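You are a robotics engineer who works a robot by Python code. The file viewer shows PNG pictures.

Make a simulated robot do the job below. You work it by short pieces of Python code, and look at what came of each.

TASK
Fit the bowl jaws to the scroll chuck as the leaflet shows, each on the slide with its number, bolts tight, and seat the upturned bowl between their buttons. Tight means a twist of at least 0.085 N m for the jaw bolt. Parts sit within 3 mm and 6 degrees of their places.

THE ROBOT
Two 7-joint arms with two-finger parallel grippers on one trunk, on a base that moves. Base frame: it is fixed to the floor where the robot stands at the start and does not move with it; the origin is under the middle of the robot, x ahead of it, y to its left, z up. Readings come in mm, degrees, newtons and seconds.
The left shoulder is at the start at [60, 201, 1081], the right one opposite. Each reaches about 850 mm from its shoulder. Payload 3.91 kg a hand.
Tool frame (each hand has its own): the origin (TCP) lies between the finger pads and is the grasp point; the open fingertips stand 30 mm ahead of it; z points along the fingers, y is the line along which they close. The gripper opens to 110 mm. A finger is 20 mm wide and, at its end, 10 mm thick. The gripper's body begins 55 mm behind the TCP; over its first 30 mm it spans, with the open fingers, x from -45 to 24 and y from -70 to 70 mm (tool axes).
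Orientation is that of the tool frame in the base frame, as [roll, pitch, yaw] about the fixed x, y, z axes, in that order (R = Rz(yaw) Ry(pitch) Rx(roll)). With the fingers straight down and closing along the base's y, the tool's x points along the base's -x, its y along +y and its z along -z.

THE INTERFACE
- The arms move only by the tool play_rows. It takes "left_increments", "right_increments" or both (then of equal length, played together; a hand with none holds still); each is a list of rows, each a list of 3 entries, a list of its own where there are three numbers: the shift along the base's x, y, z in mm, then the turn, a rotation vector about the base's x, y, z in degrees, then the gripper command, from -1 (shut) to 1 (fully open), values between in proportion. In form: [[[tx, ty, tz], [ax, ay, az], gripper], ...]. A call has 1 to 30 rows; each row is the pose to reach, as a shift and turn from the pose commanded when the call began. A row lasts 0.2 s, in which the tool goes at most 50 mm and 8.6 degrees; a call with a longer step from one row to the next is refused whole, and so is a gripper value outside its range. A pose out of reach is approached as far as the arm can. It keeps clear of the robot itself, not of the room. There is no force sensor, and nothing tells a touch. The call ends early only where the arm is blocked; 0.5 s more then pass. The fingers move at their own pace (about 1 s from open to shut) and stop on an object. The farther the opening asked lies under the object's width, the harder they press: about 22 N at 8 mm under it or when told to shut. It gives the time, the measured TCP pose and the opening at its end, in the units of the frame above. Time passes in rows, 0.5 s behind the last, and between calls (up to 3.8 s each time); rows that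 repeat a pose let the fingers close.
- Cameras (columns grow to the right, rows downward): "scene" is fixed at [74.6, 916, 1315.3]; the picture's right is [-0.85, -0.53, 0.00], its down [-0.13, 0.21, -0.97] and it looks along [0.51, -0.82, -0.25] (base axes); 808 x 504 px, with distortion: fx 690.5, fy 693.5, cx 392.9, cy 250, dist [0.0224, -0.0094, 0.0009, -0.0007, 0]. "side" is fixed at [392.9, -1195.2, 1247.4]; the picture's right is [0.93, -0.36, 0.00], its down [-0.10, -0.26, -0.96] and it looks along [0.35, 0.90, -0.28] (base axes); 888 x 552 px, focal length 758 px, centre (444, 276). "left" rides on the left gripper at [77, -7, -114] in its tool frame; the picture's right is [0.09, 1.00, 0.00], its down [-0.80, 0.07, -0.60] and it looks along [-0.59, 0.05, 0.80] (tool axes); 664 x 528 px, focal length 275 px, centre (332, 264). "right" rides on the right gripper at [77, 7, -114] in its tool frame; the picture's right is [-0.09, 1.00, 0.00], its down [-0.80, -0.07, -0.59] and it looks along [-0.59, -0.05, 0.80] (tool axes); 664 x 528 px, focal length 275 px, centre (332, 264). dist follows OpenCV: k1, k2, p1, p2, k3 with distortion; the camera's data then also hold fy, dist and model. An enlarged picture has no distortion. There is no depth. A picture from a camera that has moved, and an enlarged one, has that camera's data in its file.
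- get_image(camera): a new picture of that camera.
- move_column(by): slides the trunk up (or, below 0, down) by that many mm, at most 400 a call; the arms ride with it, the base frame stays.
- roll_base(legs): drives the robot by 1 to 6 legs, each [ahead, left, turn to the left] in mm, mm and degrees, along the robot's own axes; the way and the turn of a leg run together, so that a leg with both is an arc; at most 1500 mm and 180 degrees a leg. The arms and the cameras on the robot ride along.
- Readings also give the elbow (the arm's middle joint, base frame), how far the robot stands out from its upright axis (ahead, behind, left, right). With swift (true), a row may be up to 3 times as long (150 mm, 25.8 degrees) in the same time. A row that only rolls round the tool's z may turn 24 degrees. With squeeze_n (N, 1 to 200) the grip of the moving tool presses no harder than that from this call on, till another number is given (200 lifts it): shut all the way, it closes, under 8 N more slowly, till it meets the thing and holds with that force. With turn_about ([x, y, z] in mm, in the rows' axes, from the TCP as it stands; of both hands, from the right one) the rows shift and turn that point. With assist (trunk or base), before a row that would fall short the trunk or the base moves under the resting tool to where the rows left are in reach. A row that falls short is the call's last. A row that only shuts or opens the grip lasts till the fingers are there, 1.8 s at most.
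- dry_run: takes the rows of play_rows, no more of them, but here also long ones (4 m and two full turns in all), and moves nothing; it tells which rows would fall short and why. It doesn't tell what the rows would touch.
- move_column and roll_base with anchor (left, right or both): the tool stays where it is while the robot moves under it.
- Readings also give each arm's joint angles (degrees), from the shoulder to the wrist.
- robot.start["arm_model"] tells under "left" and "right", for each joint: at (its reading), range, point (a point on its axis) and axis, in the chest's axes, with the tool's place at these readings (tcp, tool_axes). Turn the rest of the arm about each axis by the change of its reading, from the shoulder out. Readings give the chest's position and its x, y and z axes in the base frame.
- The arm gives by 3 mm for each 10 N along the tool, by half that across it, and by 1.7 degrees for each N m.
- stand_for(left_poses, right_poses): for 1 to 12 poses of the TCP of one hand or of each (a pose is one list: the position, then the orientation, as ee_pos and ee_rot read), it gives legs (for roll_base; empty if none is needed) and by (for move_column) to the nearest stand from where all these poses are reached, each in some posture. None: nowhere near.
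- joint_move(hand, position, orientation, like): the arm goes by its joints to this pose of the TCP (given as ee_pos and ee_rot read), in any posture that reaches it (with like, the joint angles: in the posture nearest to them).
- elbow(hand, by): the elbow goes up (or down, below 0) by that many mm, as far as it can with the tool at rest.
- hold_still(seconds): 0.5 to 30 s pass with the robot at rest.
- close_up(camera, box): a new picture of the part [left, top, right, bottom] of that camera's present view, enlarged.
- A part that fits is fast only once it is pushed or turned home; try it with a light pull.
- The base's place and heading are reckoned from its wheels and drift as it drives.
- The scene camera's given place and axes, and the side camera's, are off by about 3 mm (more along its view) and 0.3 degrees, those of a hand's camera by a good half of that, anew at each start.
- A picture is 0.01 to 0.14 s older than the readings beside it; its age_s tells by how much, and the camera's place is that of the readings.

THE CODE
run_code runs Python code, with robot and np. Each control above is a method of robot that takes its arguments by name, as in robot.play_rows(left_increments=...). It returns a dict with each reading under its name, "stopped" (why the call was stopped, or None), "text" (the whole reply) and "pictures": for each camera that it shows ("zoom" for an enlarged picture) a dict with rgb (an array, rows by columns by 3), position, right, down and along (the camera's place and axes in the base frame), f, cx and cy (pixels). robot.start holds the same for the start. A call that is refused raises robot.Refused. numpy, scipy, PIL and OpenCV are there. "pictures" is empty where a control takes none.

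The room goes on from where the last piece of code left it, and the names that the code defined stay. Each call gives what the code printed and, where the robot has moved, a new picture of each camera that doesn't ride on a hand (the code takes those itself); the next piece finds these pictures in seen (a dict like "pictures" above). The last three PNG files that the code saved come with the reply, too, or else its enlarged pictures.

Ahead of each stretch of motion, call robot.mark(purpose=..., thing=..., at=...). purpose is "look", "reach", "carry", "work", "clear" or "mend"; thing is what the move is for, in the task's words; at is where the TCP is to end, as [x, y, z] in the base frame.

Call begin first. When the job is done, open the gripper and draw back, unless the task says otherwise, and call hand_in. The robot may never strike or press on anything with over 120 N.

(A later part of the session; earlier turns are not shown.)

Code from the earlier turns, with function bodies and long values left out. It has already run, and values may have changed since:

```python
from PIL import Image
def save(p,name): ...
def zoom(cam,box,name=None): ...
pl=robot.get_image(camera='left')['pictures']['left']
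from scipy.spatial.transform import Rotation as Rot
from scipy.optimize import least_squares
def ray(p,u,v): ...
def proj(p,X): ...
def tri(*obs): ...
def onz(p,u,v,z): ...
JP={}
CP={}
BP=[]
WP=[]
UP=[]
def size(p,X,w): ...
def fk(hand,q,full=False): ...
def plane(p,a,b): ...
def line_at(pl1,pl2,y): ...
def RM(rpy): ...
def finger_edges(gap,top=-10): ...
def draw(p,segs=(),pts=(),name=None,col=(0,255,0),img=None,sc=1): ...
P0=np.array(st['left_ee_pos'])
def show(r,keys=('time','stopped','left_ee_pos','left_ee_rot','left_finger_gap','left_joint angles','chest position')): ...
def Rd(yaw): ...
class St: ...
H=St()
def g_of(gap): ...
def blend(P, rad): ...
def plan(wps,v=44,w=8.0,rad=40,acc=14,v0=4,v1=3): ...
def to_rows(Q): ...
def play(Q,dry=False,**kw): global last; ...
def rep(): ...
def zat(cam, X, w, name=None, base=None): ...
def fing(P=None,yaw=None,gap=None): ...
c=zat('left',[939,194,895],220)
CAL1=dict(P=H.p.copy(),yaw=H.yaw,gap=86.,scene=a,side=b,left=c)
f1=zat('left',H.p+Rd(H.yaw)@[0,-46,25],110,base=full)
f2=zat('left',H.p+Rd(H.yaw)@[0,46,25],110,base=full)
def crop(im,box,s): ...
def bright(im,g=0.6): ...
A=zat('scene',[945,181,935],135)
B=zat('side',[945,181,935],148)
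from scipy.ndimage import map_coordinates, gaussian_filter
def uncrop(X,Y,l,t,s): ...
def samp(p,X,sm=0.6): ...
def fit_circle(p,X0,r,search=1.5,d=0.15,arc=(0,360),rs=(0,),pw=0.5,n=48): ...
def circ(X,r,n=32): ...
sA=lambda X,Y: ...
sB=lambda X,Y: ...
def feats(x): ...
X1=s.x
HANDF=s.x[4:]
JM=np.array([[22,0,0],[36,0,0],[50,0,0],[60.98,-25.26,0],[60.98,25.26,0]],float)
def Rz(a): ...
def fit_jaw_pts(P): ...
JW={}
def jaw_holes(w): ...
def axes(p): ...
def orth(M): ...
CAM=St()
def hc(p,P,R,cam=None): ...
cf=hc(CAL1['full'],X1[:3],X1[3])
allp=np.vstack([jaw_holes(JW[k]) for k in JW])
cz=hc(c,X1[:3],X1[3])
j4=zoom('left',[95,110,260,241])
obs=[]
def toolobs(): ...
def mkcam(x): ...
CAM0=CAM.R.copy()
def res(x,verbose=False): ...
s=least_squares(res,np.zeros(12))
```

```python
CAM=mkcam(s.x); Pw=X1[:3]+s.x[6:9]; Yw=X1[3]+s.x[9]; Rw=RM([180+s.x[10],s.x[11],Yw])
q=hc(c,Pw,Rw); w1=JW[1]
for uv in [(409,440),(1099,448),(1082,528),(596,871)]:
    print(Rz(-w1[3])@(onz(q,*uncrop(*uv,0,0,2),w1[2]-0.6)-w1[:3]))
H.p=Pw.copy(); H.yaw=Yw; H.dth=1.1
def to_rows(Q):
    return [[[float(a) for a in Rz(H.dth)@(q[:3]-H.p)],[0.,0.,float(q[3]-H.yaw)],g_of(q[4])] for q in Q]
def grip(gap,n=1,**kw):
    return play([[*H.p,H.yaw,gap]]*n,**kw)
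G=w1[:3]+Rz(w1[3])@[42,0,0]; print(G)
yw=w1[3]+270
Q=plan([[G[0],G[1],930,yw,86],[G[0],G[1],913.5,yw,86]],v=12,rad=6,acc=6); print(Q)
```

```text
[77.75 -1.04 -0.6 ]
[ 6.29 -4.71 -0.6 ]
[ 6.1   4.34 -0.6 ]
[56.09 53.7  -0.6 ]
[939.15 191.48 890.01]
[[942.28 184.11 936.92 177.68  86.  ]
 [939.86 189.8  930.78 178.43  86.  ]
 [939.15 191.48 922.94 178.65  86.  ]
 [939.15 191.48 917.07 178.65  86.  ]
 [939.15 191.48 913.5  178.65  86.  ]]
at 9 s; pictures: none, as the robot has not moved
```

```python
play(Q); rep()
def meas_hand(targets,w=220,centre=None,r=3.9,search=1.5,name='c.png',free=(0,1,2,3),img=None,setH=False):
    # hand pose in the world from holes of known place, seen by the hand camera
    T=np.array(targets); centre=T.mean(0) if centre is None else centre
    base=hc(CAL1['full'],H.p,RM([179.9,0,H.yaw]))
    img=img or zat('left',centre,w,base=base)
    q=hc(img,H.p,RM([179.9,0,H.yaw])); uv=[]
    for X in T:
        cc,rr,ss=fit_circle(q,X,r,search=search,rs=(-.1,0,.1)); uv.append(proj(q,cc))
    def res(x):
        qq=hc(img,H.p+x[:3],RM([179.9,0,H.yaw+x[3]]))
        return np.concatenate([((proj(qq,T)-np.array(uv))/img['f']*160/0.08).ravel(),[x[i]/(5 if i in free else .01) for i in range(4)]])
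    s=least_squares(res,np.zeros(4)); qq=hc(img,H.p+s.x[:3],RM([179.9,0,H.yaw+s.x[3]]))
    print('hand is off by',s.x,'max res mm',(np.abs(s.fun[:-4]).max()*0.08).round(2))
    if name: draw(qq,[e for X in T for e in circ(X,r)],T,name)
    if setH: H.p=H.p+s.x[:3]; H.yaw+=s.x[3]
    return s.x,img
d,img=meas_hand(jaw_holes(JW[1]),w=260,setH=True)
a=zat('scene',[939,194,895],135); draw(a,fing(),JP[1],'a.png');
```

```text
t 10.2 cmd [939.15 191.48 913.5 ] 178.65 | read [933.2, 204.9, 913.6] [179.9, -0.2, 179.7] gap 86.0 q [51.1, 45.4, -24.8, 51.2, 10.2, 67.6, -34.7] chest z 1081.6
hand is off by [-0.91 -0.33  0.68  0.16] max res mm 0.06
at 10 s; pictures: scene, side, c.png, a.png
```

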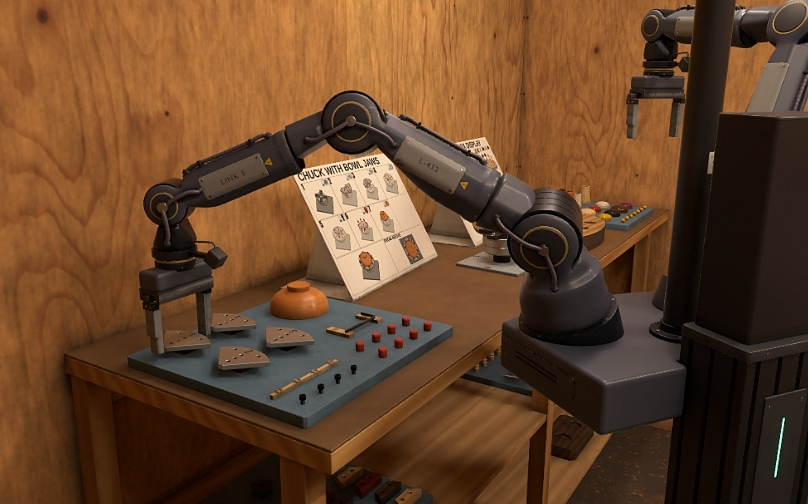

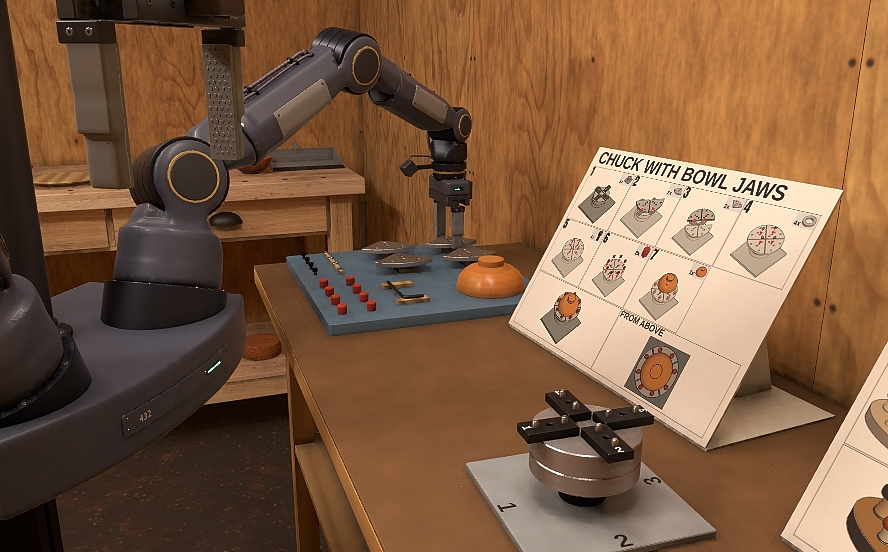

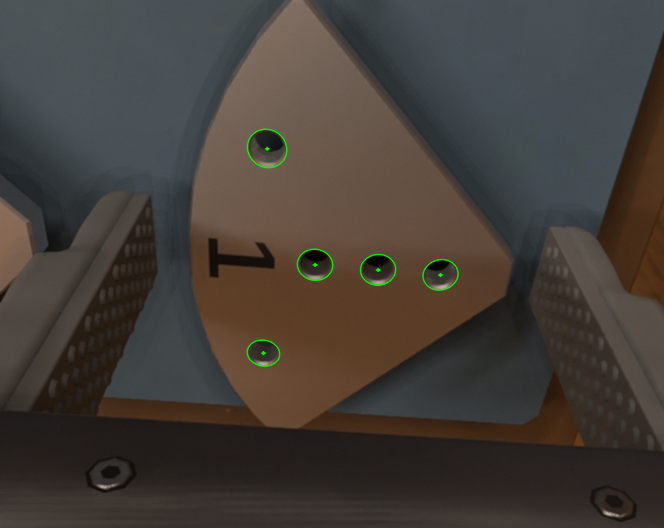

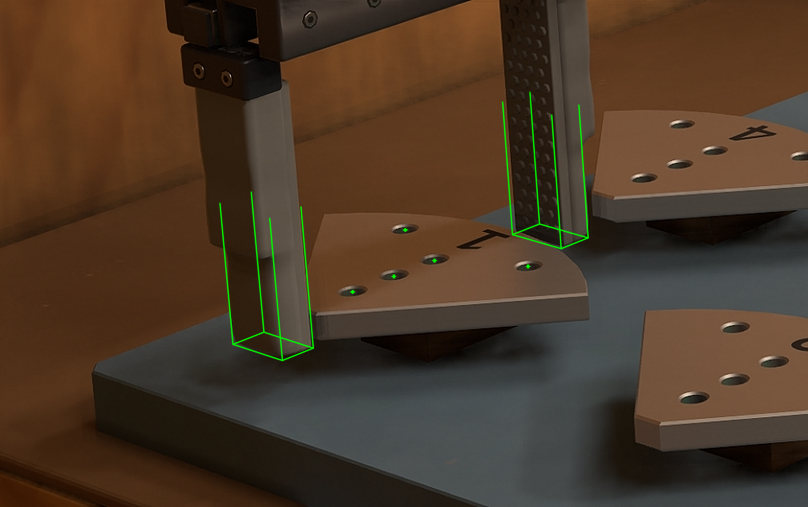

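```python
grip(58); rep()
robot.mark(purpose='carry',thing='bowl jaw 1',at=[693,-661,965])
def jaw_in_hand(guess,name='c.png',search=1.5,img=None):
    # guess: jaw frame in the tool frame as (origin, R); gives the fitted one (6 dof)
    base=hc(CAL1['full'],np.zeros(3),180.)
    o,R=guess; Rt=Rd(180.)
    pts=(JM@R.T+o)@Rt.T
    img=img or zat('left',pts.mean(0),230,base=base); q=hc(img,np.zeros(3),180.)
    uv=np.array([proj(q,fit_circle(q,X,3.9,search=search,rs=(-.1,0,.1))[0]) for X in pts])
    mid=np.array([42,0,0.])
    def pose(x):
        R2=Rot.from_rotvec(np.radians(x[3:])).as_matrix()@R; return o+R@mid-R2@mid+x[:3],R2
    def res(x):
        o2,R2=pose(x); return np.concatenate([((proj(q,(JM@R2.T+o2)@Rt.T)-uv)/img['f']*160/0.05).ravel(),x[:3]/3,x[3:]/2])
    s=least_squares(res,np.zeros(6)); o2,R2=pose(s.x); pts=(JM@R2.T+o2)@Rt.T
    print('moved in hand',s.x,'max res',(np.abs(s.fun[:-6]).max()*.05).round(2),'mid in tool',o2+R2@mid)
    if name: draw(q,[e for X in pts for e in circ(X,3.9)],pts,name)
    return o2,R2
def in_tool(w):
    R=Rd(H.yaw); return R.T@(w[:3]-H.p),R.T@Rz(w[3])
JH=jaw_in_hand(in_tool(JW[1]),'b.png')
Q=plan([[H.p[0],H.p[1],950,H.yaw,58]],v=25,acc=8); play(Q); rep()
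JH=jaw_in_hand(JH)
```

```text
t 11.0 cmd [938.24 191.15 914.18] 178.81 | read [933.9, 204.6, 915.1] [179.9, -0.3, 179.7] gap 71.4 q [51.1, 45.4, -24.8, 51.0, 10.1, 67.8, -34.8] chest z 1081.6
moved in hand [-0.49 -0.55  1.3  -0.18 -0.53 -0.07] max res 0.06 mid in tool [-1.39 -0.2  25.46]
t 12.3 cmd [938.24 191.15 950.  ] 178.81 | read [933.5, 205.8, 949.5] [179.9, -0.2, 179.7] gap 71.4 q [50.5, 42.8, -25.1, 49.4, 9.4, 72.0, -34.4] chest z 1081.6
moved in hand [ 0.24  0.08 -0.25  0.48  0.24  0.06] max res 0.04 mid in tool [-1.15 -0.12 25.22]
at 12 s; pictures: scene, side, b.png, c.png
```

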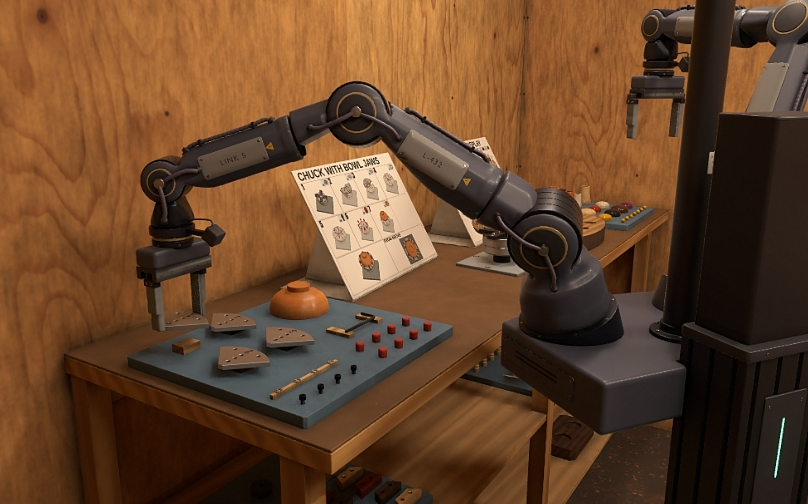

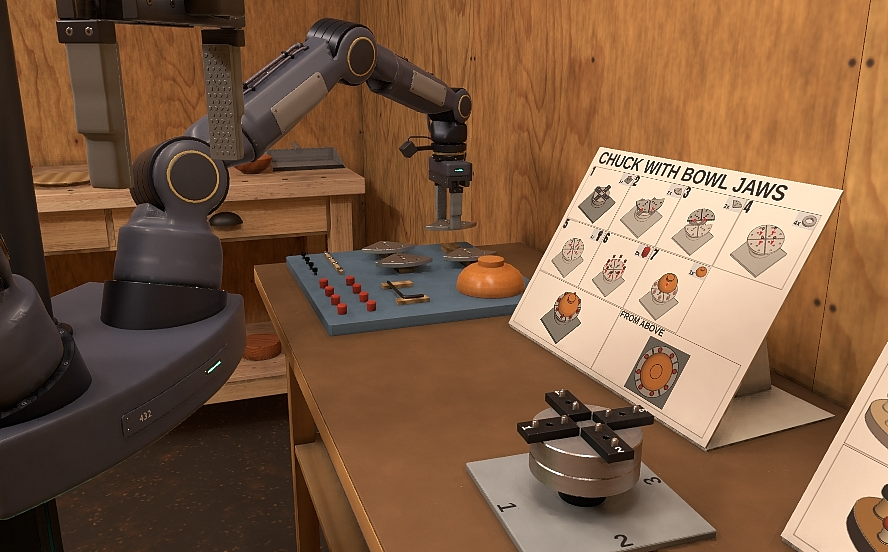

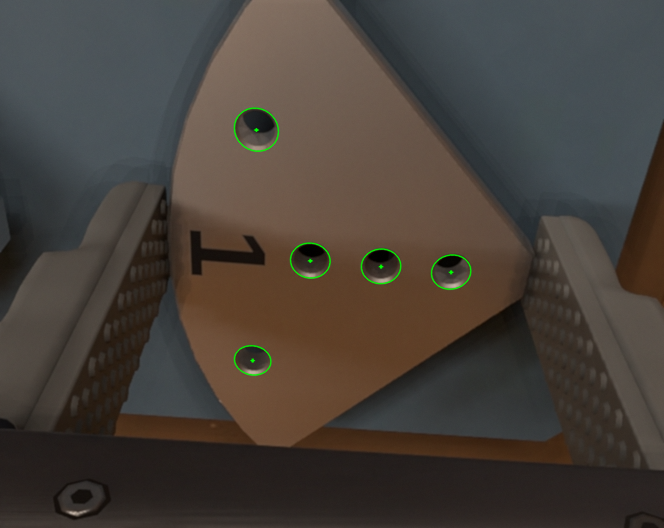

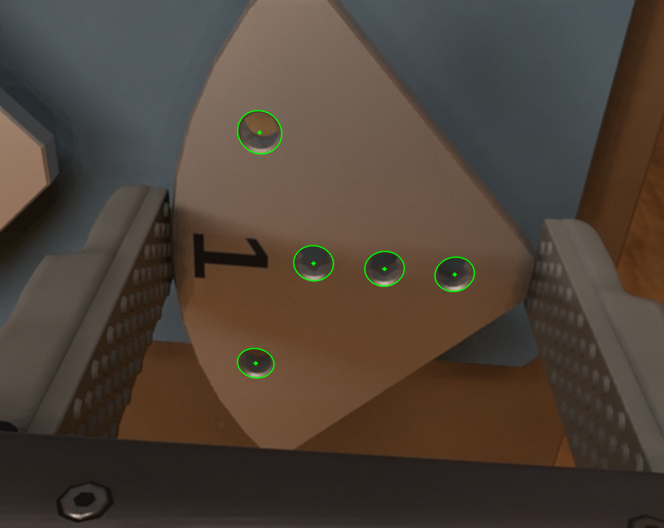

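```python
SD={1:0,2:90,3:180,4:270}
def chuck_pt(x,key):
    r={'i':22,'h':36,'o':50}[key[1]]; return np.array([x[0],x[1],x[2]+(0 if key[1]=='h' else x[4])])+Rz(x[3]+SD[int(key[0])])@[r,0,0]
s=least_squares(lambda x:np.concatenate([chuck_pt(x,k)-v for k,v in CP.items()]),[735,-663,933,176,6]); CH=s.x; print(CH,np.abs(s.fun).max())
def jaw_target(k): return np.array([CH[0],CH[1],CH[2]+8,CH[3]+SD[k]])
def hand_for(w,JH,near):
    o,R=JH; ex=Rd(0)@R[:,0]; yaw=w[3]-np.degrees(np.arctan2(ex[1],ex[0])); yaw+=360*round((near-yaw)/360)
    mid=np.array([36,0,0.]); return w[:3]+Rz(w[3])@mid-Rd(yaw)@(o+R@mid),yaw
T,Ty=hand_for(jaw_target(1),JH,86); print(T,Ty)
Q=plan([[915,140,1010,170,58],[T[0],T[1]+155,1005,Ty,58]],rad=50); print(len(Q)); play(Q,dry=True)
play(Q); rep()
r=robot.roll_base(legs=[[88.9,-127,0]]); last=r; H.p=H.p+[0,-155,0]; rep(); print(r['robot x, y, heading'],r['stopped'])
a=zat('scene',[715,-661,955],135); b=zat('side',[715,-661,955],200)
def held_jaw(JH,P=None,yaw=None):
    P=H.p if P is None else P; return (JM@JH[1].T+JH[0])@Rd(H.yaw if yaw is None else yaw).T+P
pins=[chuck_pt(CH,f'{k}{t}') for k in range(1,5) for t in 'iho']
draw(a,fing(),list(held_jaw(JH))+pins,'a.png');draw(b,fing(),list(held_jaw(JH))+pins,'b.png')
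full=robot.get_image(camera='left')['pictures']['left']; draw(hc(full,H.p,H.yaw),(),pins,'c.png',sc=2);
```

```text
[ 735.29 -663.82  933.04  176.      5.65] 0.5902998724022837
[ 693.59 -659.75  966.29] 86.15284085453125
21
every row is in reach
t 17.5 cmd [ 693.59 -504.75 1005.  ] 86.15 | read [701.7, -496.5, 1004.4] [179.8, -0.2, 87.4] gap 58.2 q [-24.2, 46.5, 2.2, 77.2, -21.7, 66.7, -22.3] chest z 1079.8
t 19.3 cmd [ 693.59 -659.75 1005.  ] 86.15 | read [703.5, -652.8, 1005.2] [179.7, -0.1, 87.2] gap 58.2 q [-24.1, 46.6, 2.2, 77.2, -21.7, 66.7, -22.4] chest z 1080.5
[264.1, -379.8, -34.2] None
at 19 s; pictures: scene, side, a.png, b.png, c.png
```

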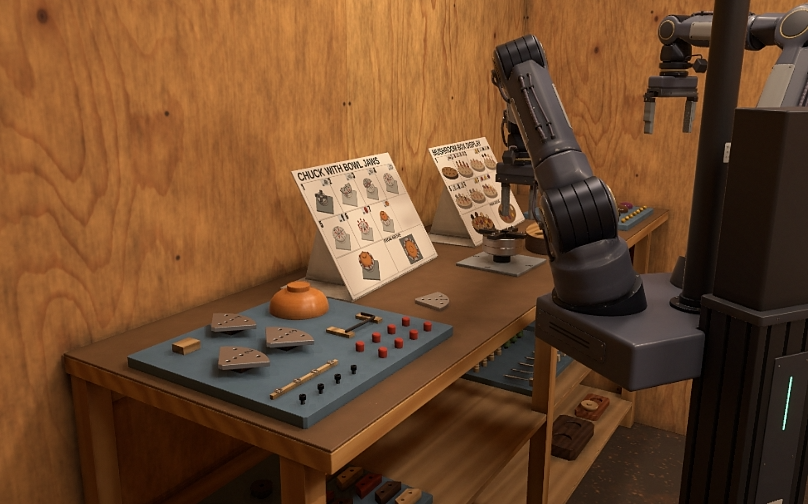

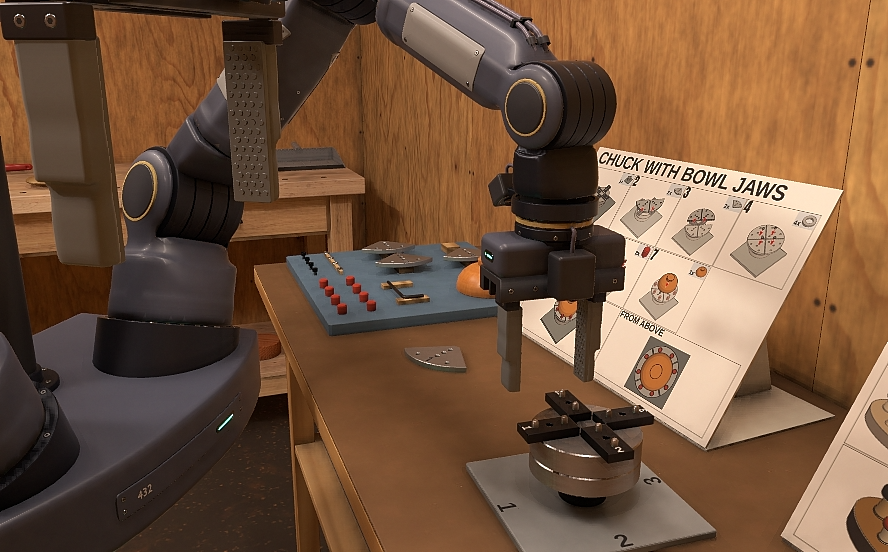

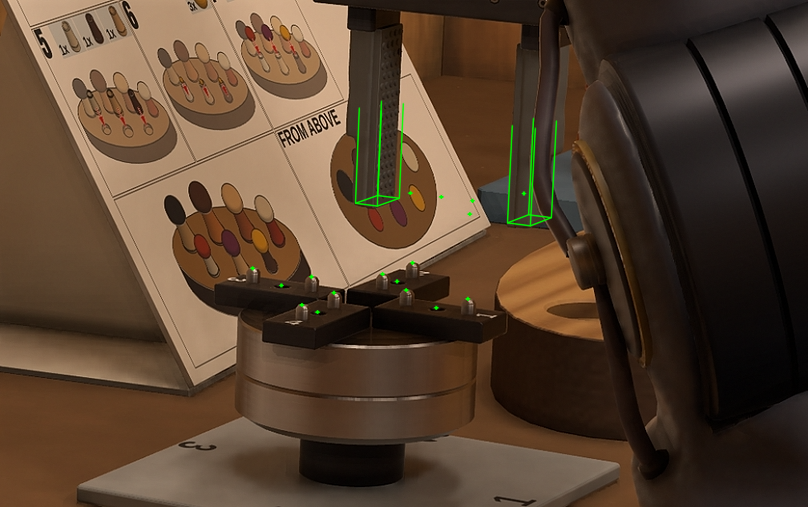

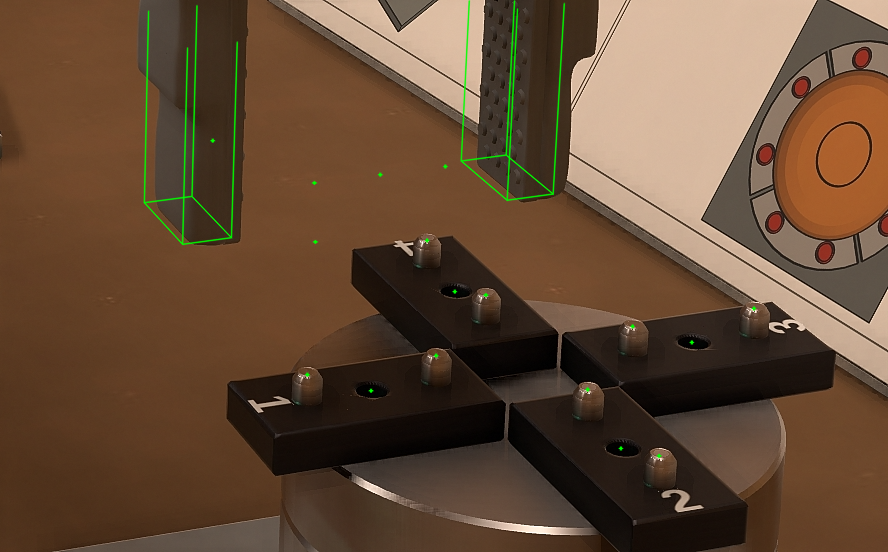

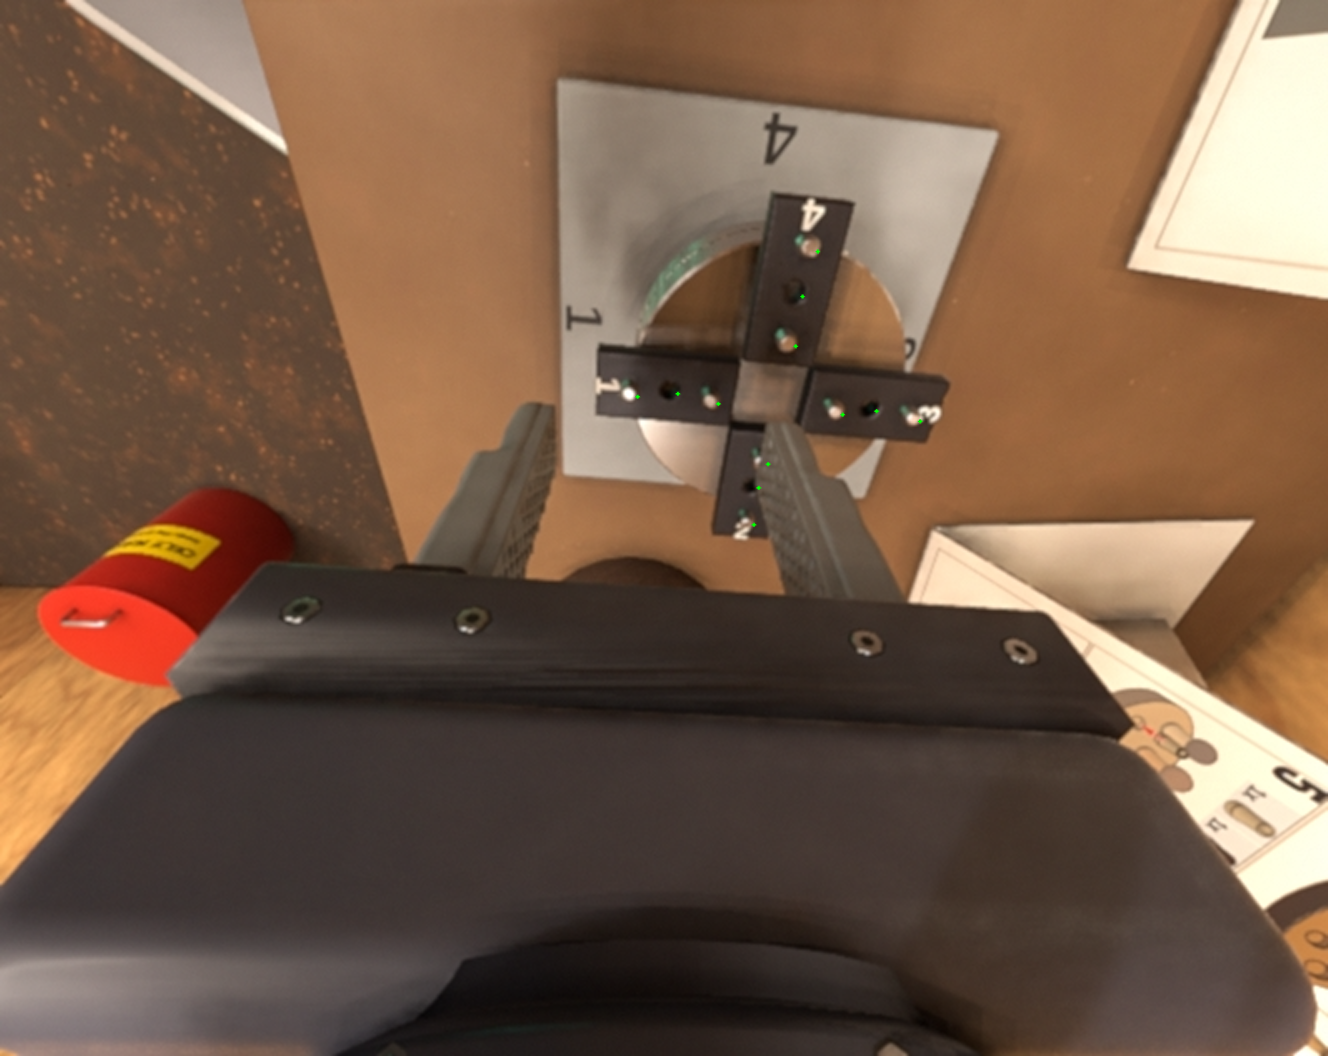

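```python
for q in Q: print(q[:4],repr(g_of(q[4])),q[4]-58)
Xj,e=tri((seen['scene'],433,299),(seen['side'],437,357)); print(Xj,e)
a=zat('scene',Xj,135,'a.png'); b=zat('side',Xj,148,'b.png')
```

```text
[935.16 184.38 957.94 177.64] 0.05454545454545445 0.0
[928.2  169.05 975.92 175.  ] 0.05454545454545445 0.0
[916.49 141.39 999.19 170.57] 0.05454545454545445 0.0
[ 901.94  101.89 1009.38  165.05] 0.05454545454545445 0.0
[ 887.75   60.65 1009.38  159.68] 0.05454545454545445 0.0
[ 873.59   19.41 1009.06  154.32] 0.05454545454545445 0.0
[ 859.42  -21.84 1008.74  148.95] 0.05454545454545445 0.0
[ 845.26  -63.08 1008.43  143.59] 0.05454545454545445 0.0
[ 831.1  -104.32 1008.11  138.23] 0.05454545454545445 0.0
[ 816.93 -145.57 1007.79  132.86] 0.05454545454545445 0.0
[ 802.77 -186.81 1007.47  127.5 ] 0.05454545454545445 0.0
[ 788.6  -228.06 1007.15  122.14] 0.05454545454545445 0.0
[ 774.44 -269.3  1006.83  116.77] 0.05454545454545445 0.0
[ 760.28 -310.55 1006.51  111.41] 0.05454545454545445 0.0
[ 746.11 -351.79 1006.19  106.04] 0.05454545454545445 0.0
[ 731.95 -393.04 1005.87  100.68] 0.05454545454545445 0.0
[ 718.92 -430.97 1005.57   95.75] 0.05454545454545445 0.0
[ 708.57 -461.12 1005.34   91.83] 0.05454545454545445 0.0
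[ 700.9  -483.47 1005.17   88.92] 0.05454545454545445 0.0
[ 695.9  -498.01 1005.05   87.03] 0.05454545454545445 0.0
[ 693.59 -504.75 1005.     86.15] 0.05454545454545445 0.0
[ 730.95 -298.5   856.31] [2.7, 2.7]
at 19 s; pictures: a.png, b.png
```

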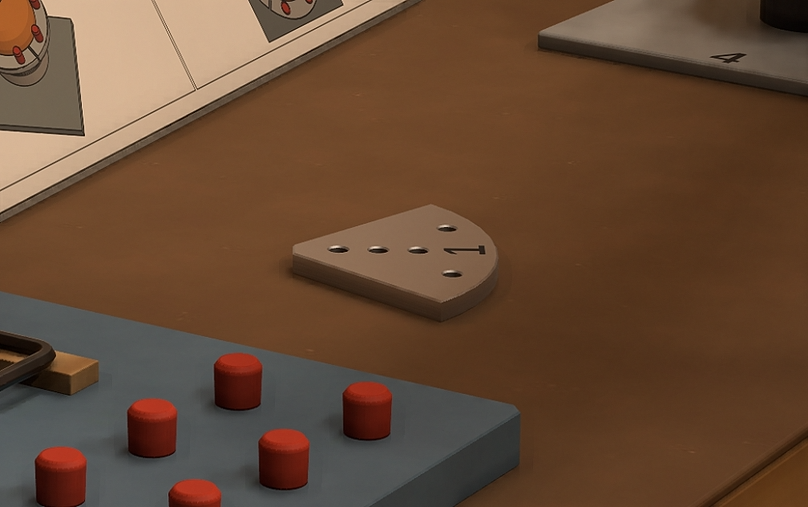

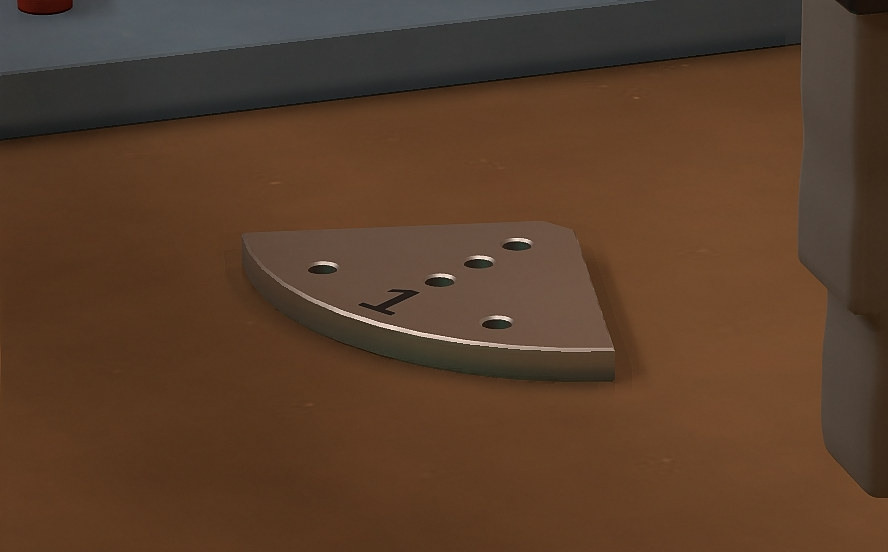

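```python
P=[]
for u,v in [((339,249),(517,244)),((378,249.5),(479,261.5)),((418,250),(440,280)),((452,273.5),(323.5,267.5)),((446.5,228.5),(497.5,322))]:
    X,e=tri((a,*u),(b,*v)); P.append(X); print(X,e)
JD,e=fit_jaw_pts(np.array(P)); print(JD,e)
print('table',tri((a,442,321),(b,241,262)),tri((a,442,302),(b,243,234)))
CAL2=dict(P=H.p.copy(),yaw=H.yaw)
CAL2['z1']=zoom('left',[290,160,400,247],'a.png'); CAL2['z4']=zoom('left',[345,90,455,177]); CAL2['z3']=zoom('left',[380,160,490,247]); CAL2['zz']=zoom('left',[280,90,490,257],'b.png')
Image.fromarray(bright(np.hstack([CAL2['z4']['rgb'],CAL2['z3']['rgb']]))).save('c.png')
```

```text
[ 752.23 -288.33  857.42] [0.4, 0.4]
[ 740.3  -295.04  857.41] [0.36, 0.36]
[ 728.17 -302.07  857.36] [0.35, 0.35]
[ 706.04 -285.74  857.39] [0.41, 0.41]
[ 731.42 -329.24  857.24] [0.41, 0.41]
[ 771.44 -277.06  857.37 -149.95] 0.2602721590043302
table (array([ 695.23, -258.61,  850.14]), [0.34, 0.34]) (array([ 695.62, -258.84,  856.95]), [0.54, 0.54])
at 19 s; pictures: a.png, b.png, c.png
```

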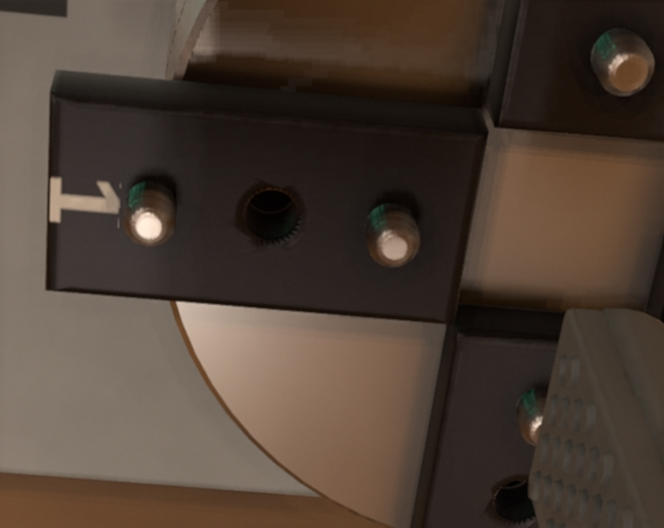

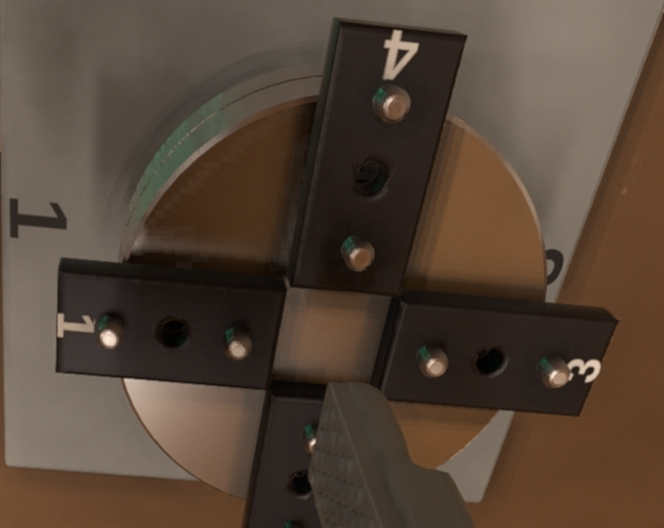

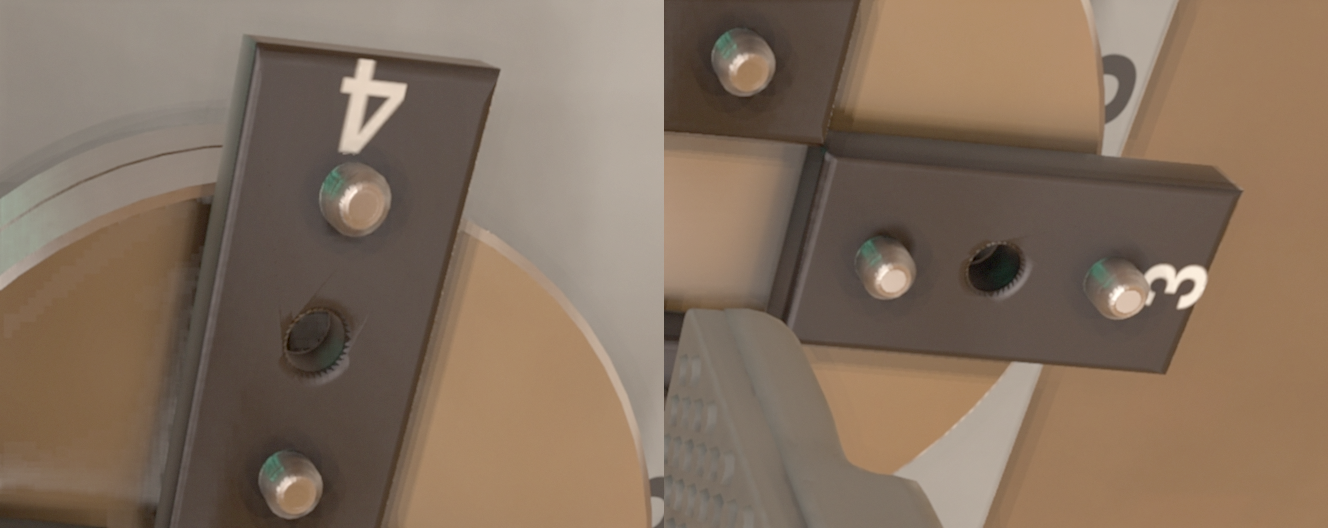

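```python
def solve_hand(obs,sig=0.08,rp=(179.9,0),pri=(5,5,5,3)):
    def res(x):
        R=RM([rp[0]+x[4],rp[1]+x[5],H.yaw+x[3]])
        return np.concatenate([(proj(hc(im,H.p+x[:3],R),X)-np.array(uv))/im['f']*170/sig for im,uv,X in obs]+[x[:4]/np.array(pri),x[4:]/0.15])
    s=least_squares(res,np.zeros(6)); print('off',s.x,'res mm',(s.fun[:-6]*sig).round(2)); return s.x
cp=lambda k:chuck_pt(CH,k)
x=solve_hand([(CAL2['z1'],(150,226.5),cp('1o')),(CAL2['z1'],(394.5,244.5),cp('1i')),(CAL2['z1'],(629.5,73),cp('4i')),(CAL2['z4'],(363,209),cp('4o')),(CAL2['z3'],(229,280),cp('3i')),(CAL2['z3'],(465,301),cp('3o'))],rp=(179.8,-0.1))
print(H.p+x[:3],H.yaw+x[3])
```

```text
off [ 2.15 -0.65 -0.52  0.11  0.1   0.13] res mm [ 0.06 -0.1   0.12  0.27 -0.05 -0.02 -0.02 -0.17  0.02  0.04 -0.12  0.01]
[ 695.74 -660.41 1004.48] 86.26388714457738
at 19 s; pictures: none, as the robot has not moved
```

```python
H.p=H.p+x[:3]; H.yaw+=x[3]; H.dth=1.0
def g_of(gap): return round(float(np.clip(gap/55.-1,-1,1)),4)
G=JD[:3]+Rz(JD[3])@[42,0,0]; yw=JD[3]+270
robot.mark(purpose='mend',thing='bowl jaw 1',at=[float(G[0]),float(G[1]),880])
Q=plan([[708,-540,1000,97,84],[G[0],G[1],935,yw,84],[G[0],G[1],897,yw,84]],rad=[50,30]); print(len(Q)); play(Q,dry=True)
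play(Q); rep()
d,img=meas_hand(jaw_holes(JD),w=240,setH=False,search=3)
a=zat('scene',G+[0,0,15],135); b=zat('side',G+[0,0,15],148)
draw(a,fing(H.p+d[:3],H.yaw+d[3]),jaw_holes(JD),'a.png');draw(b,fing(H.p+d[:3],H.yaw+d[3]),jaw_holes(JD),'b.png');
```

```text
13
every row is in reach
t 22.9 cmd [ 735.09 -298.09  897.  ] 120.05 | read [737.7, -290.2, 896.4] [179.9, 0.1, 120.7] gap 84.0 q [8.3, 21.3, -17.2, 122.8, -24.2, 30.5, -28.8] chest z 1081.3
hand is off by [-1.95 -0.26  0.87 -0.01] max res mm 0.14
at 23 s; pictures: scene, side, c.png, a.png, b.png
```

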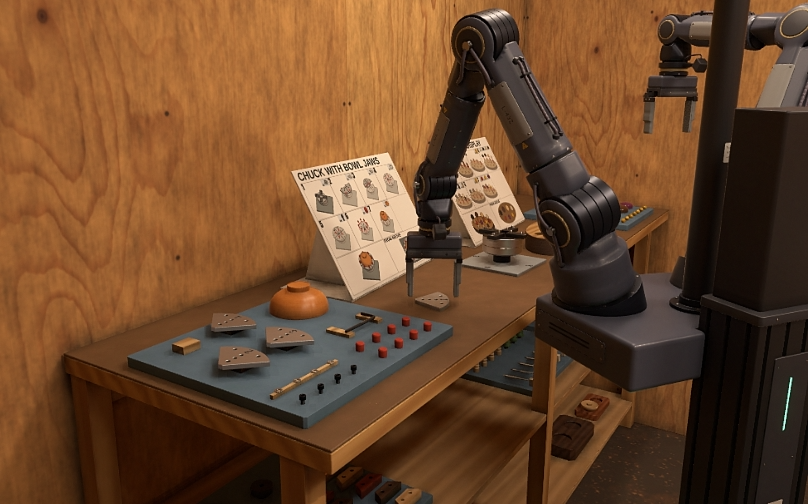

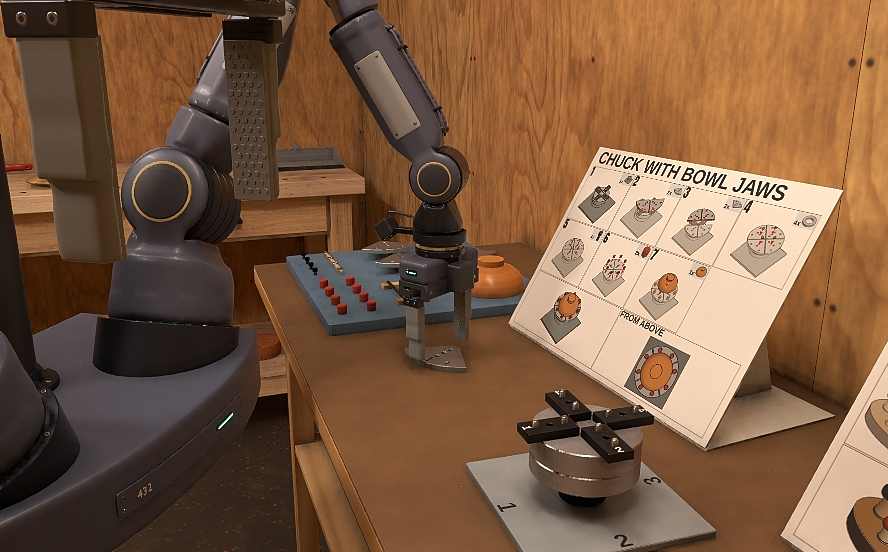

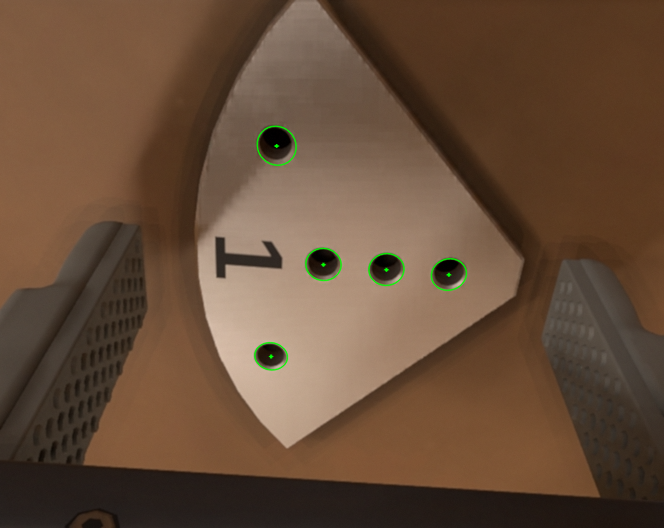

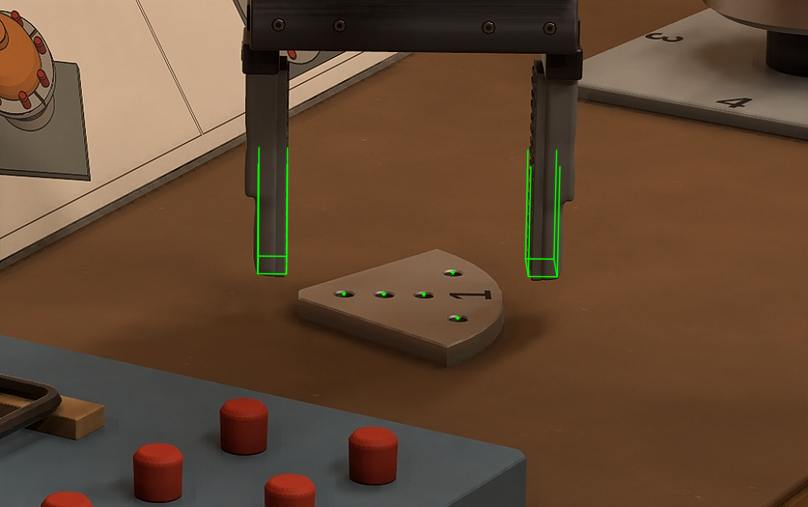

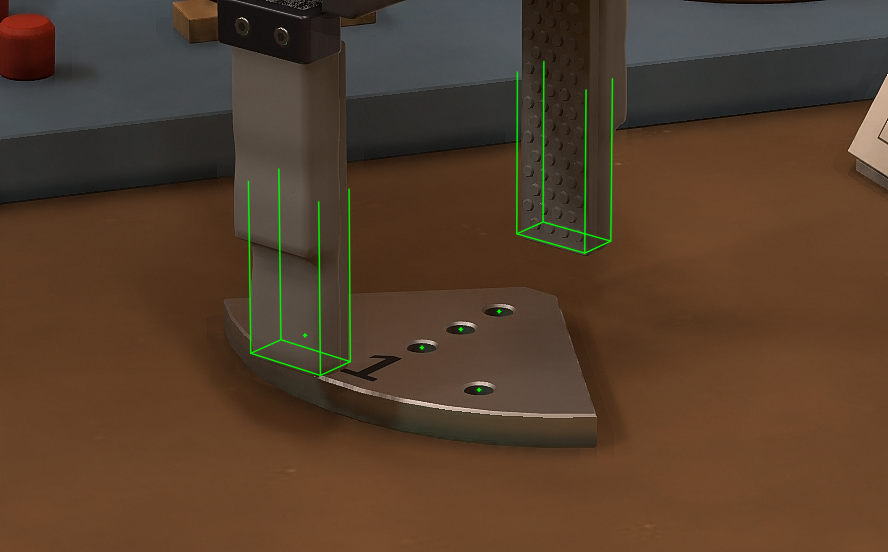

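```python
H.p=H.p+d[:3]; H.yaw+=d[3]
Q=plan([[G[0],G[1],888,yw,84],[G[0],G[1],879.7,yw,84]],v=10,rad=4,acc=5,v1=2); play(Q); rep()
d,img=meas_hand(jaw_holes(JD),w=240,name='a.png')
d,img=meas_hand(jaw_holes(JD),w=240,name=None)
grip(0); rep()
d,img=meas_hand(jaw_holes(JD),w=240,name='b.png')
JH=jaw_in_hand(in_tool(JD),None)
a=zat('scene',G+[0,0,15],135); Image.fromarray(bright(crop(a['rgb'],(250,180,600,400),3))).save('c.png')
```

```text
t 24.1 cmd [ 735.09 -298.09  879.7 ] 120.05 | read [740.1, -288.8, 878.8] [-180.0, 0.1, 120.7] gap 84.0 q [9.5, 24.5, -17.4, 122.5, -24.4, 27.4, -28.9] chest z 1081.3
hand is off by [-0.08 -0.01  0.65 -0.27] max res mm 0.14
hand is off by [-0.08 -0.01  0.66 -0.26] max res mm 0.13
t 25.7 cmd [ 735.09 -298.09  879.7 ] 120.05 | read [739.8, -288.7, 879.3] [179.9, -0.1, 121.0] gap 71.4 q [9.2, 24.4, -17.6, 122.6, -24.5, 27.5, -28.4] chest z 1081.3
hand is off by [-0.1   0.31  0.98  0.05] max res mm 0.12
moved in hand [-0.05 -0.09  0.5   0.76  0.84  0.23] max res 0.11 mid in tool [-0.05 -0.09 22.83]
at 26 s; pictures: scene, side, a.png, b.png, c.png
```

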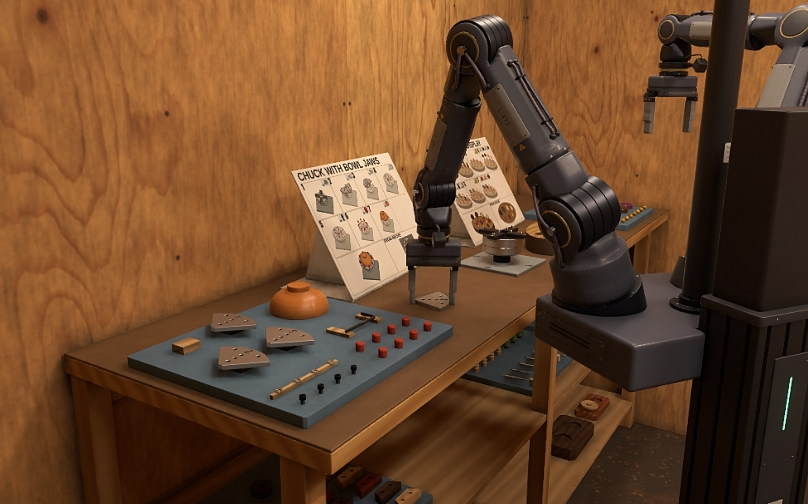

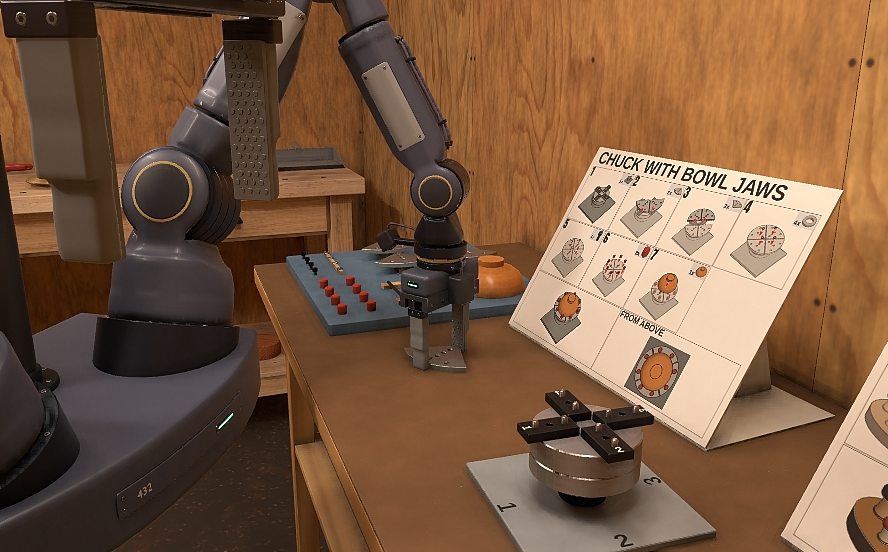

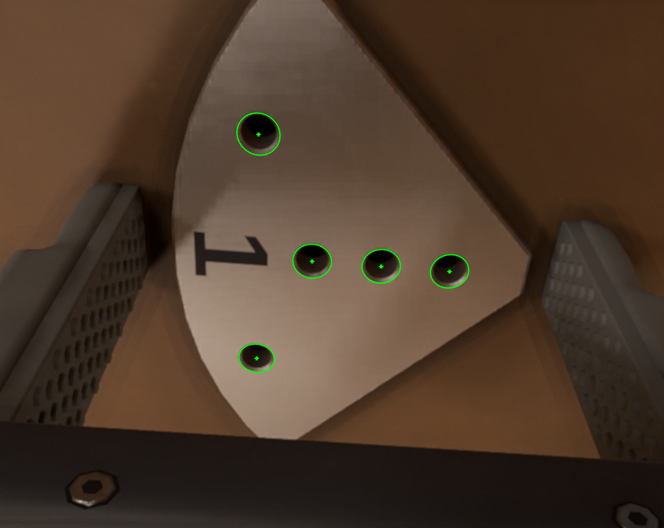

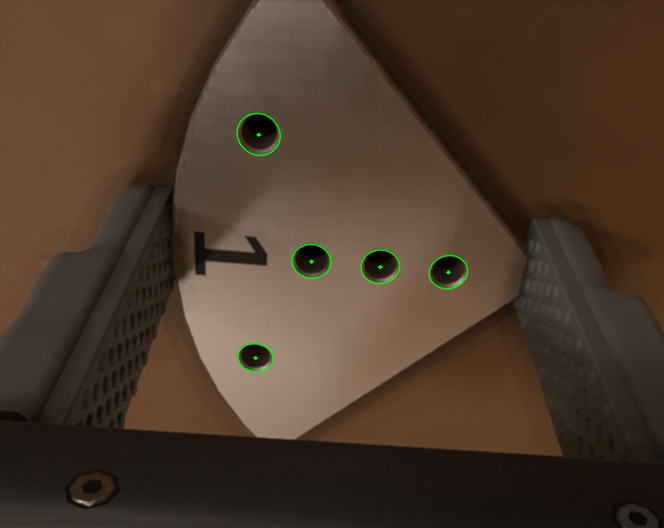

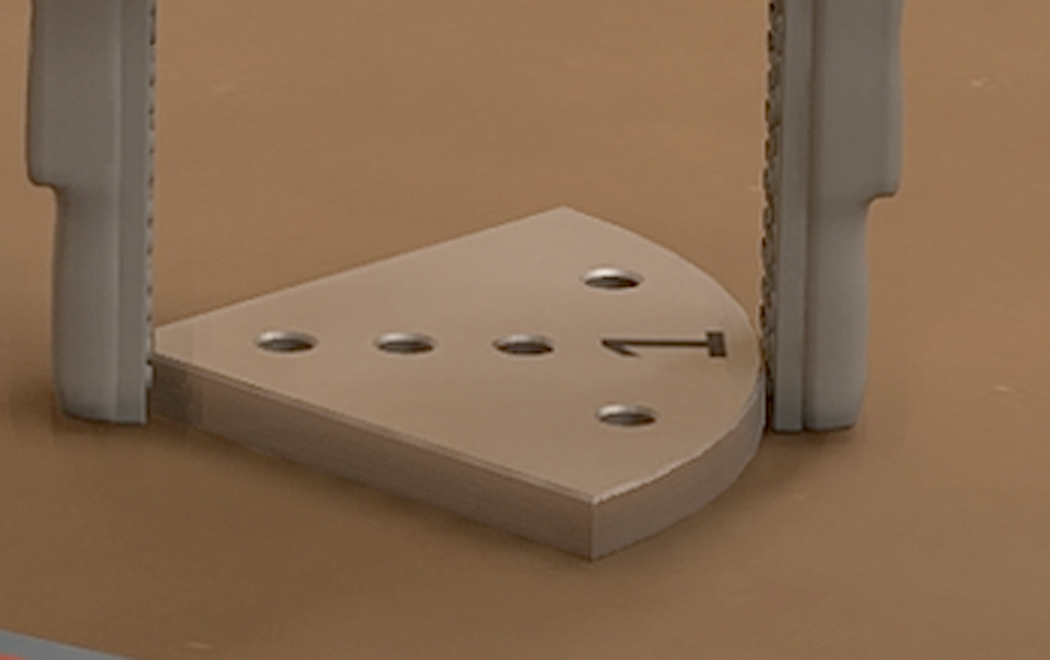

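```python
H.p=H.p+[0,0,0.7]
BOX=[215,110,445,293]
def hole_px(JH,img=None):
    img=img or zoom('left',BOX); q=hc(img,np.zeros(3),180.); pts=(JM@JH[1].T+JH[0])@Rd(180.).T
    return np.array([proj(q,fit_circle(q,X,3.9,search=1.5,rs=(-.1,0,.1))[0]) for X in pts]),img
u0,i0=hole_px(JH)
play(plan([[H.p[0],H.p[1],887,H.yaw,0]],v=10,acc=5)); rep()
u1,i1=hole_px(JH); print((u1-u0).T)
last=robot.hold_still(seconds=2.5); rep()
u2,i2=hole_px(JH); print((u2-u1).T)
JH=jaw_in_hand(JH,'c.png',img=i2)
```

```text
t 26.4 cmd [ 735.09 -298.09  887.  ] 120.05 | read [739.1, -289.4, 884.9] [179.9, -0.1, 121.0] gap 71.4 q [8.9, 23.6, -17.5, 122.4, -24.4, 28.6, -28.5] chest z 1081.3
[[ 0.33  0.   -0.01 -0.36  0.  ]
 [-0.11  0.    0.14  0.65  0.  ]]
t 28.9 cmd [ 735.09 -298.09  887.  ] 120.05 | read [738.6, -289.6, 885.1] [179.9, -0.1, 121.0] gap 71.4 q [8.8, 23.5, -17.6, 122.5, -24.4, 28.5, -28.4] chest z 1081.3
[[ 0.    0.    0.    0.37  0.  ]
 [ 0.    0.    0.   -1.33  0.  ]]
moved in hand [-0.08 -0.    0.18 -0.27 -0.37 -0.01] max res 0.06 mid in tool [-0.13 -0.09 23.02]
at 29 s; pictures: scene, side, c.png
```

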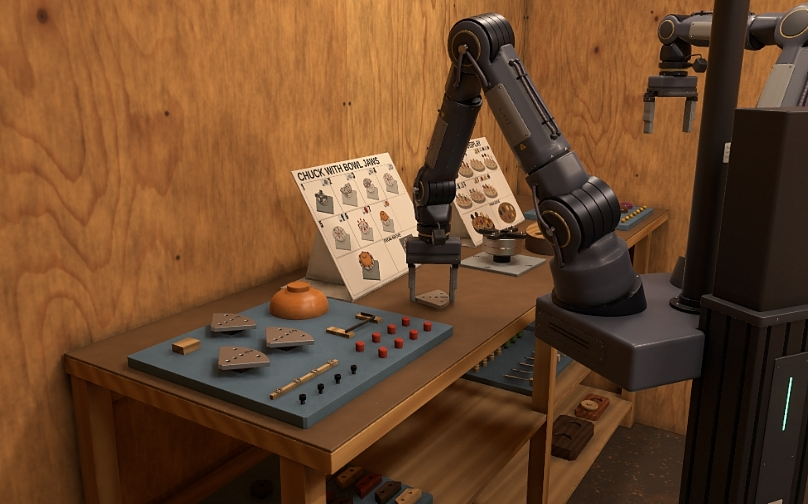

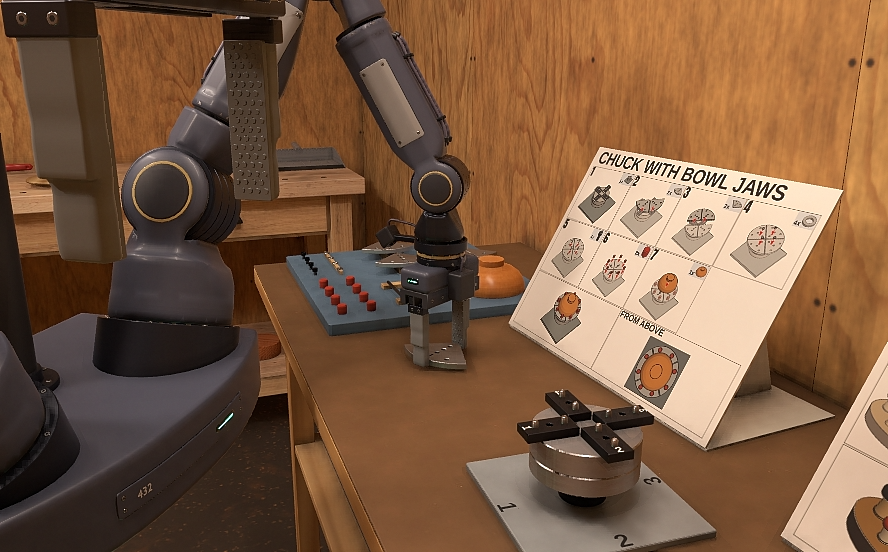

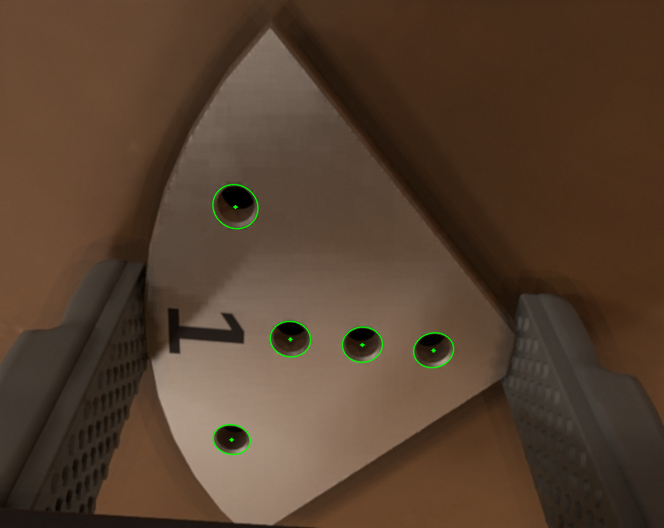

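```python
T,Ty=hand_for(jaw_target(1),JH,86); print(T,Ty)
robot.mark(purpose='carry',thing='bowl jaw 1',at=[float(t) for t in T])
Q=plan([[730,-345,905,116,0],[712,-490,988,100,0],[T[0]+2,T[1],986,Ty,0],[T[0]+2,T[1],977,Ty,0]],v=32,acc=6,rad=[40,50,8],v0=3,v1=2); print(len(Q))
play(Q); rep()
u3,i3=hole_px(JH); print((u3-u2).T)
JH=jaw_in_hand(JH,'c.png',img=i3)
a=zat('scene',[715,-661,950],135); b=zat('side',[715,-661,950],200)
draw(a,(),list(held_jaw(JH))+pins,'a.png');draw(b,(),list(held_jaw(JH))+pins,'b.png');
```

```text
[ 693.49 -660.77  964.11] 86.22197947326902
19
t 33.4 cmd [ 695.49 -660.77  977.  ] 86.22 | read [706.0, -652.2, 975.4] [179.7, 0.0, 87.5] gap 71.4 q [-23.4, 48.8, 1.3, 78.9, -22.0, 62.4, -22.1] chest z 1081.7
[[-0.24 -0.46 -0.64  0.23 -0.07]
 [-0.03  0.62  0.45 -1.63 -0.22]]
moved in hand [-0.03 -0.06  0.08 -0.7  -0.73  0.01] max res 0.1 mid in tool [-0.15 -0.15 23.09]
at 33 s; pictures: scene, side, c.png, a.png, b.png
```

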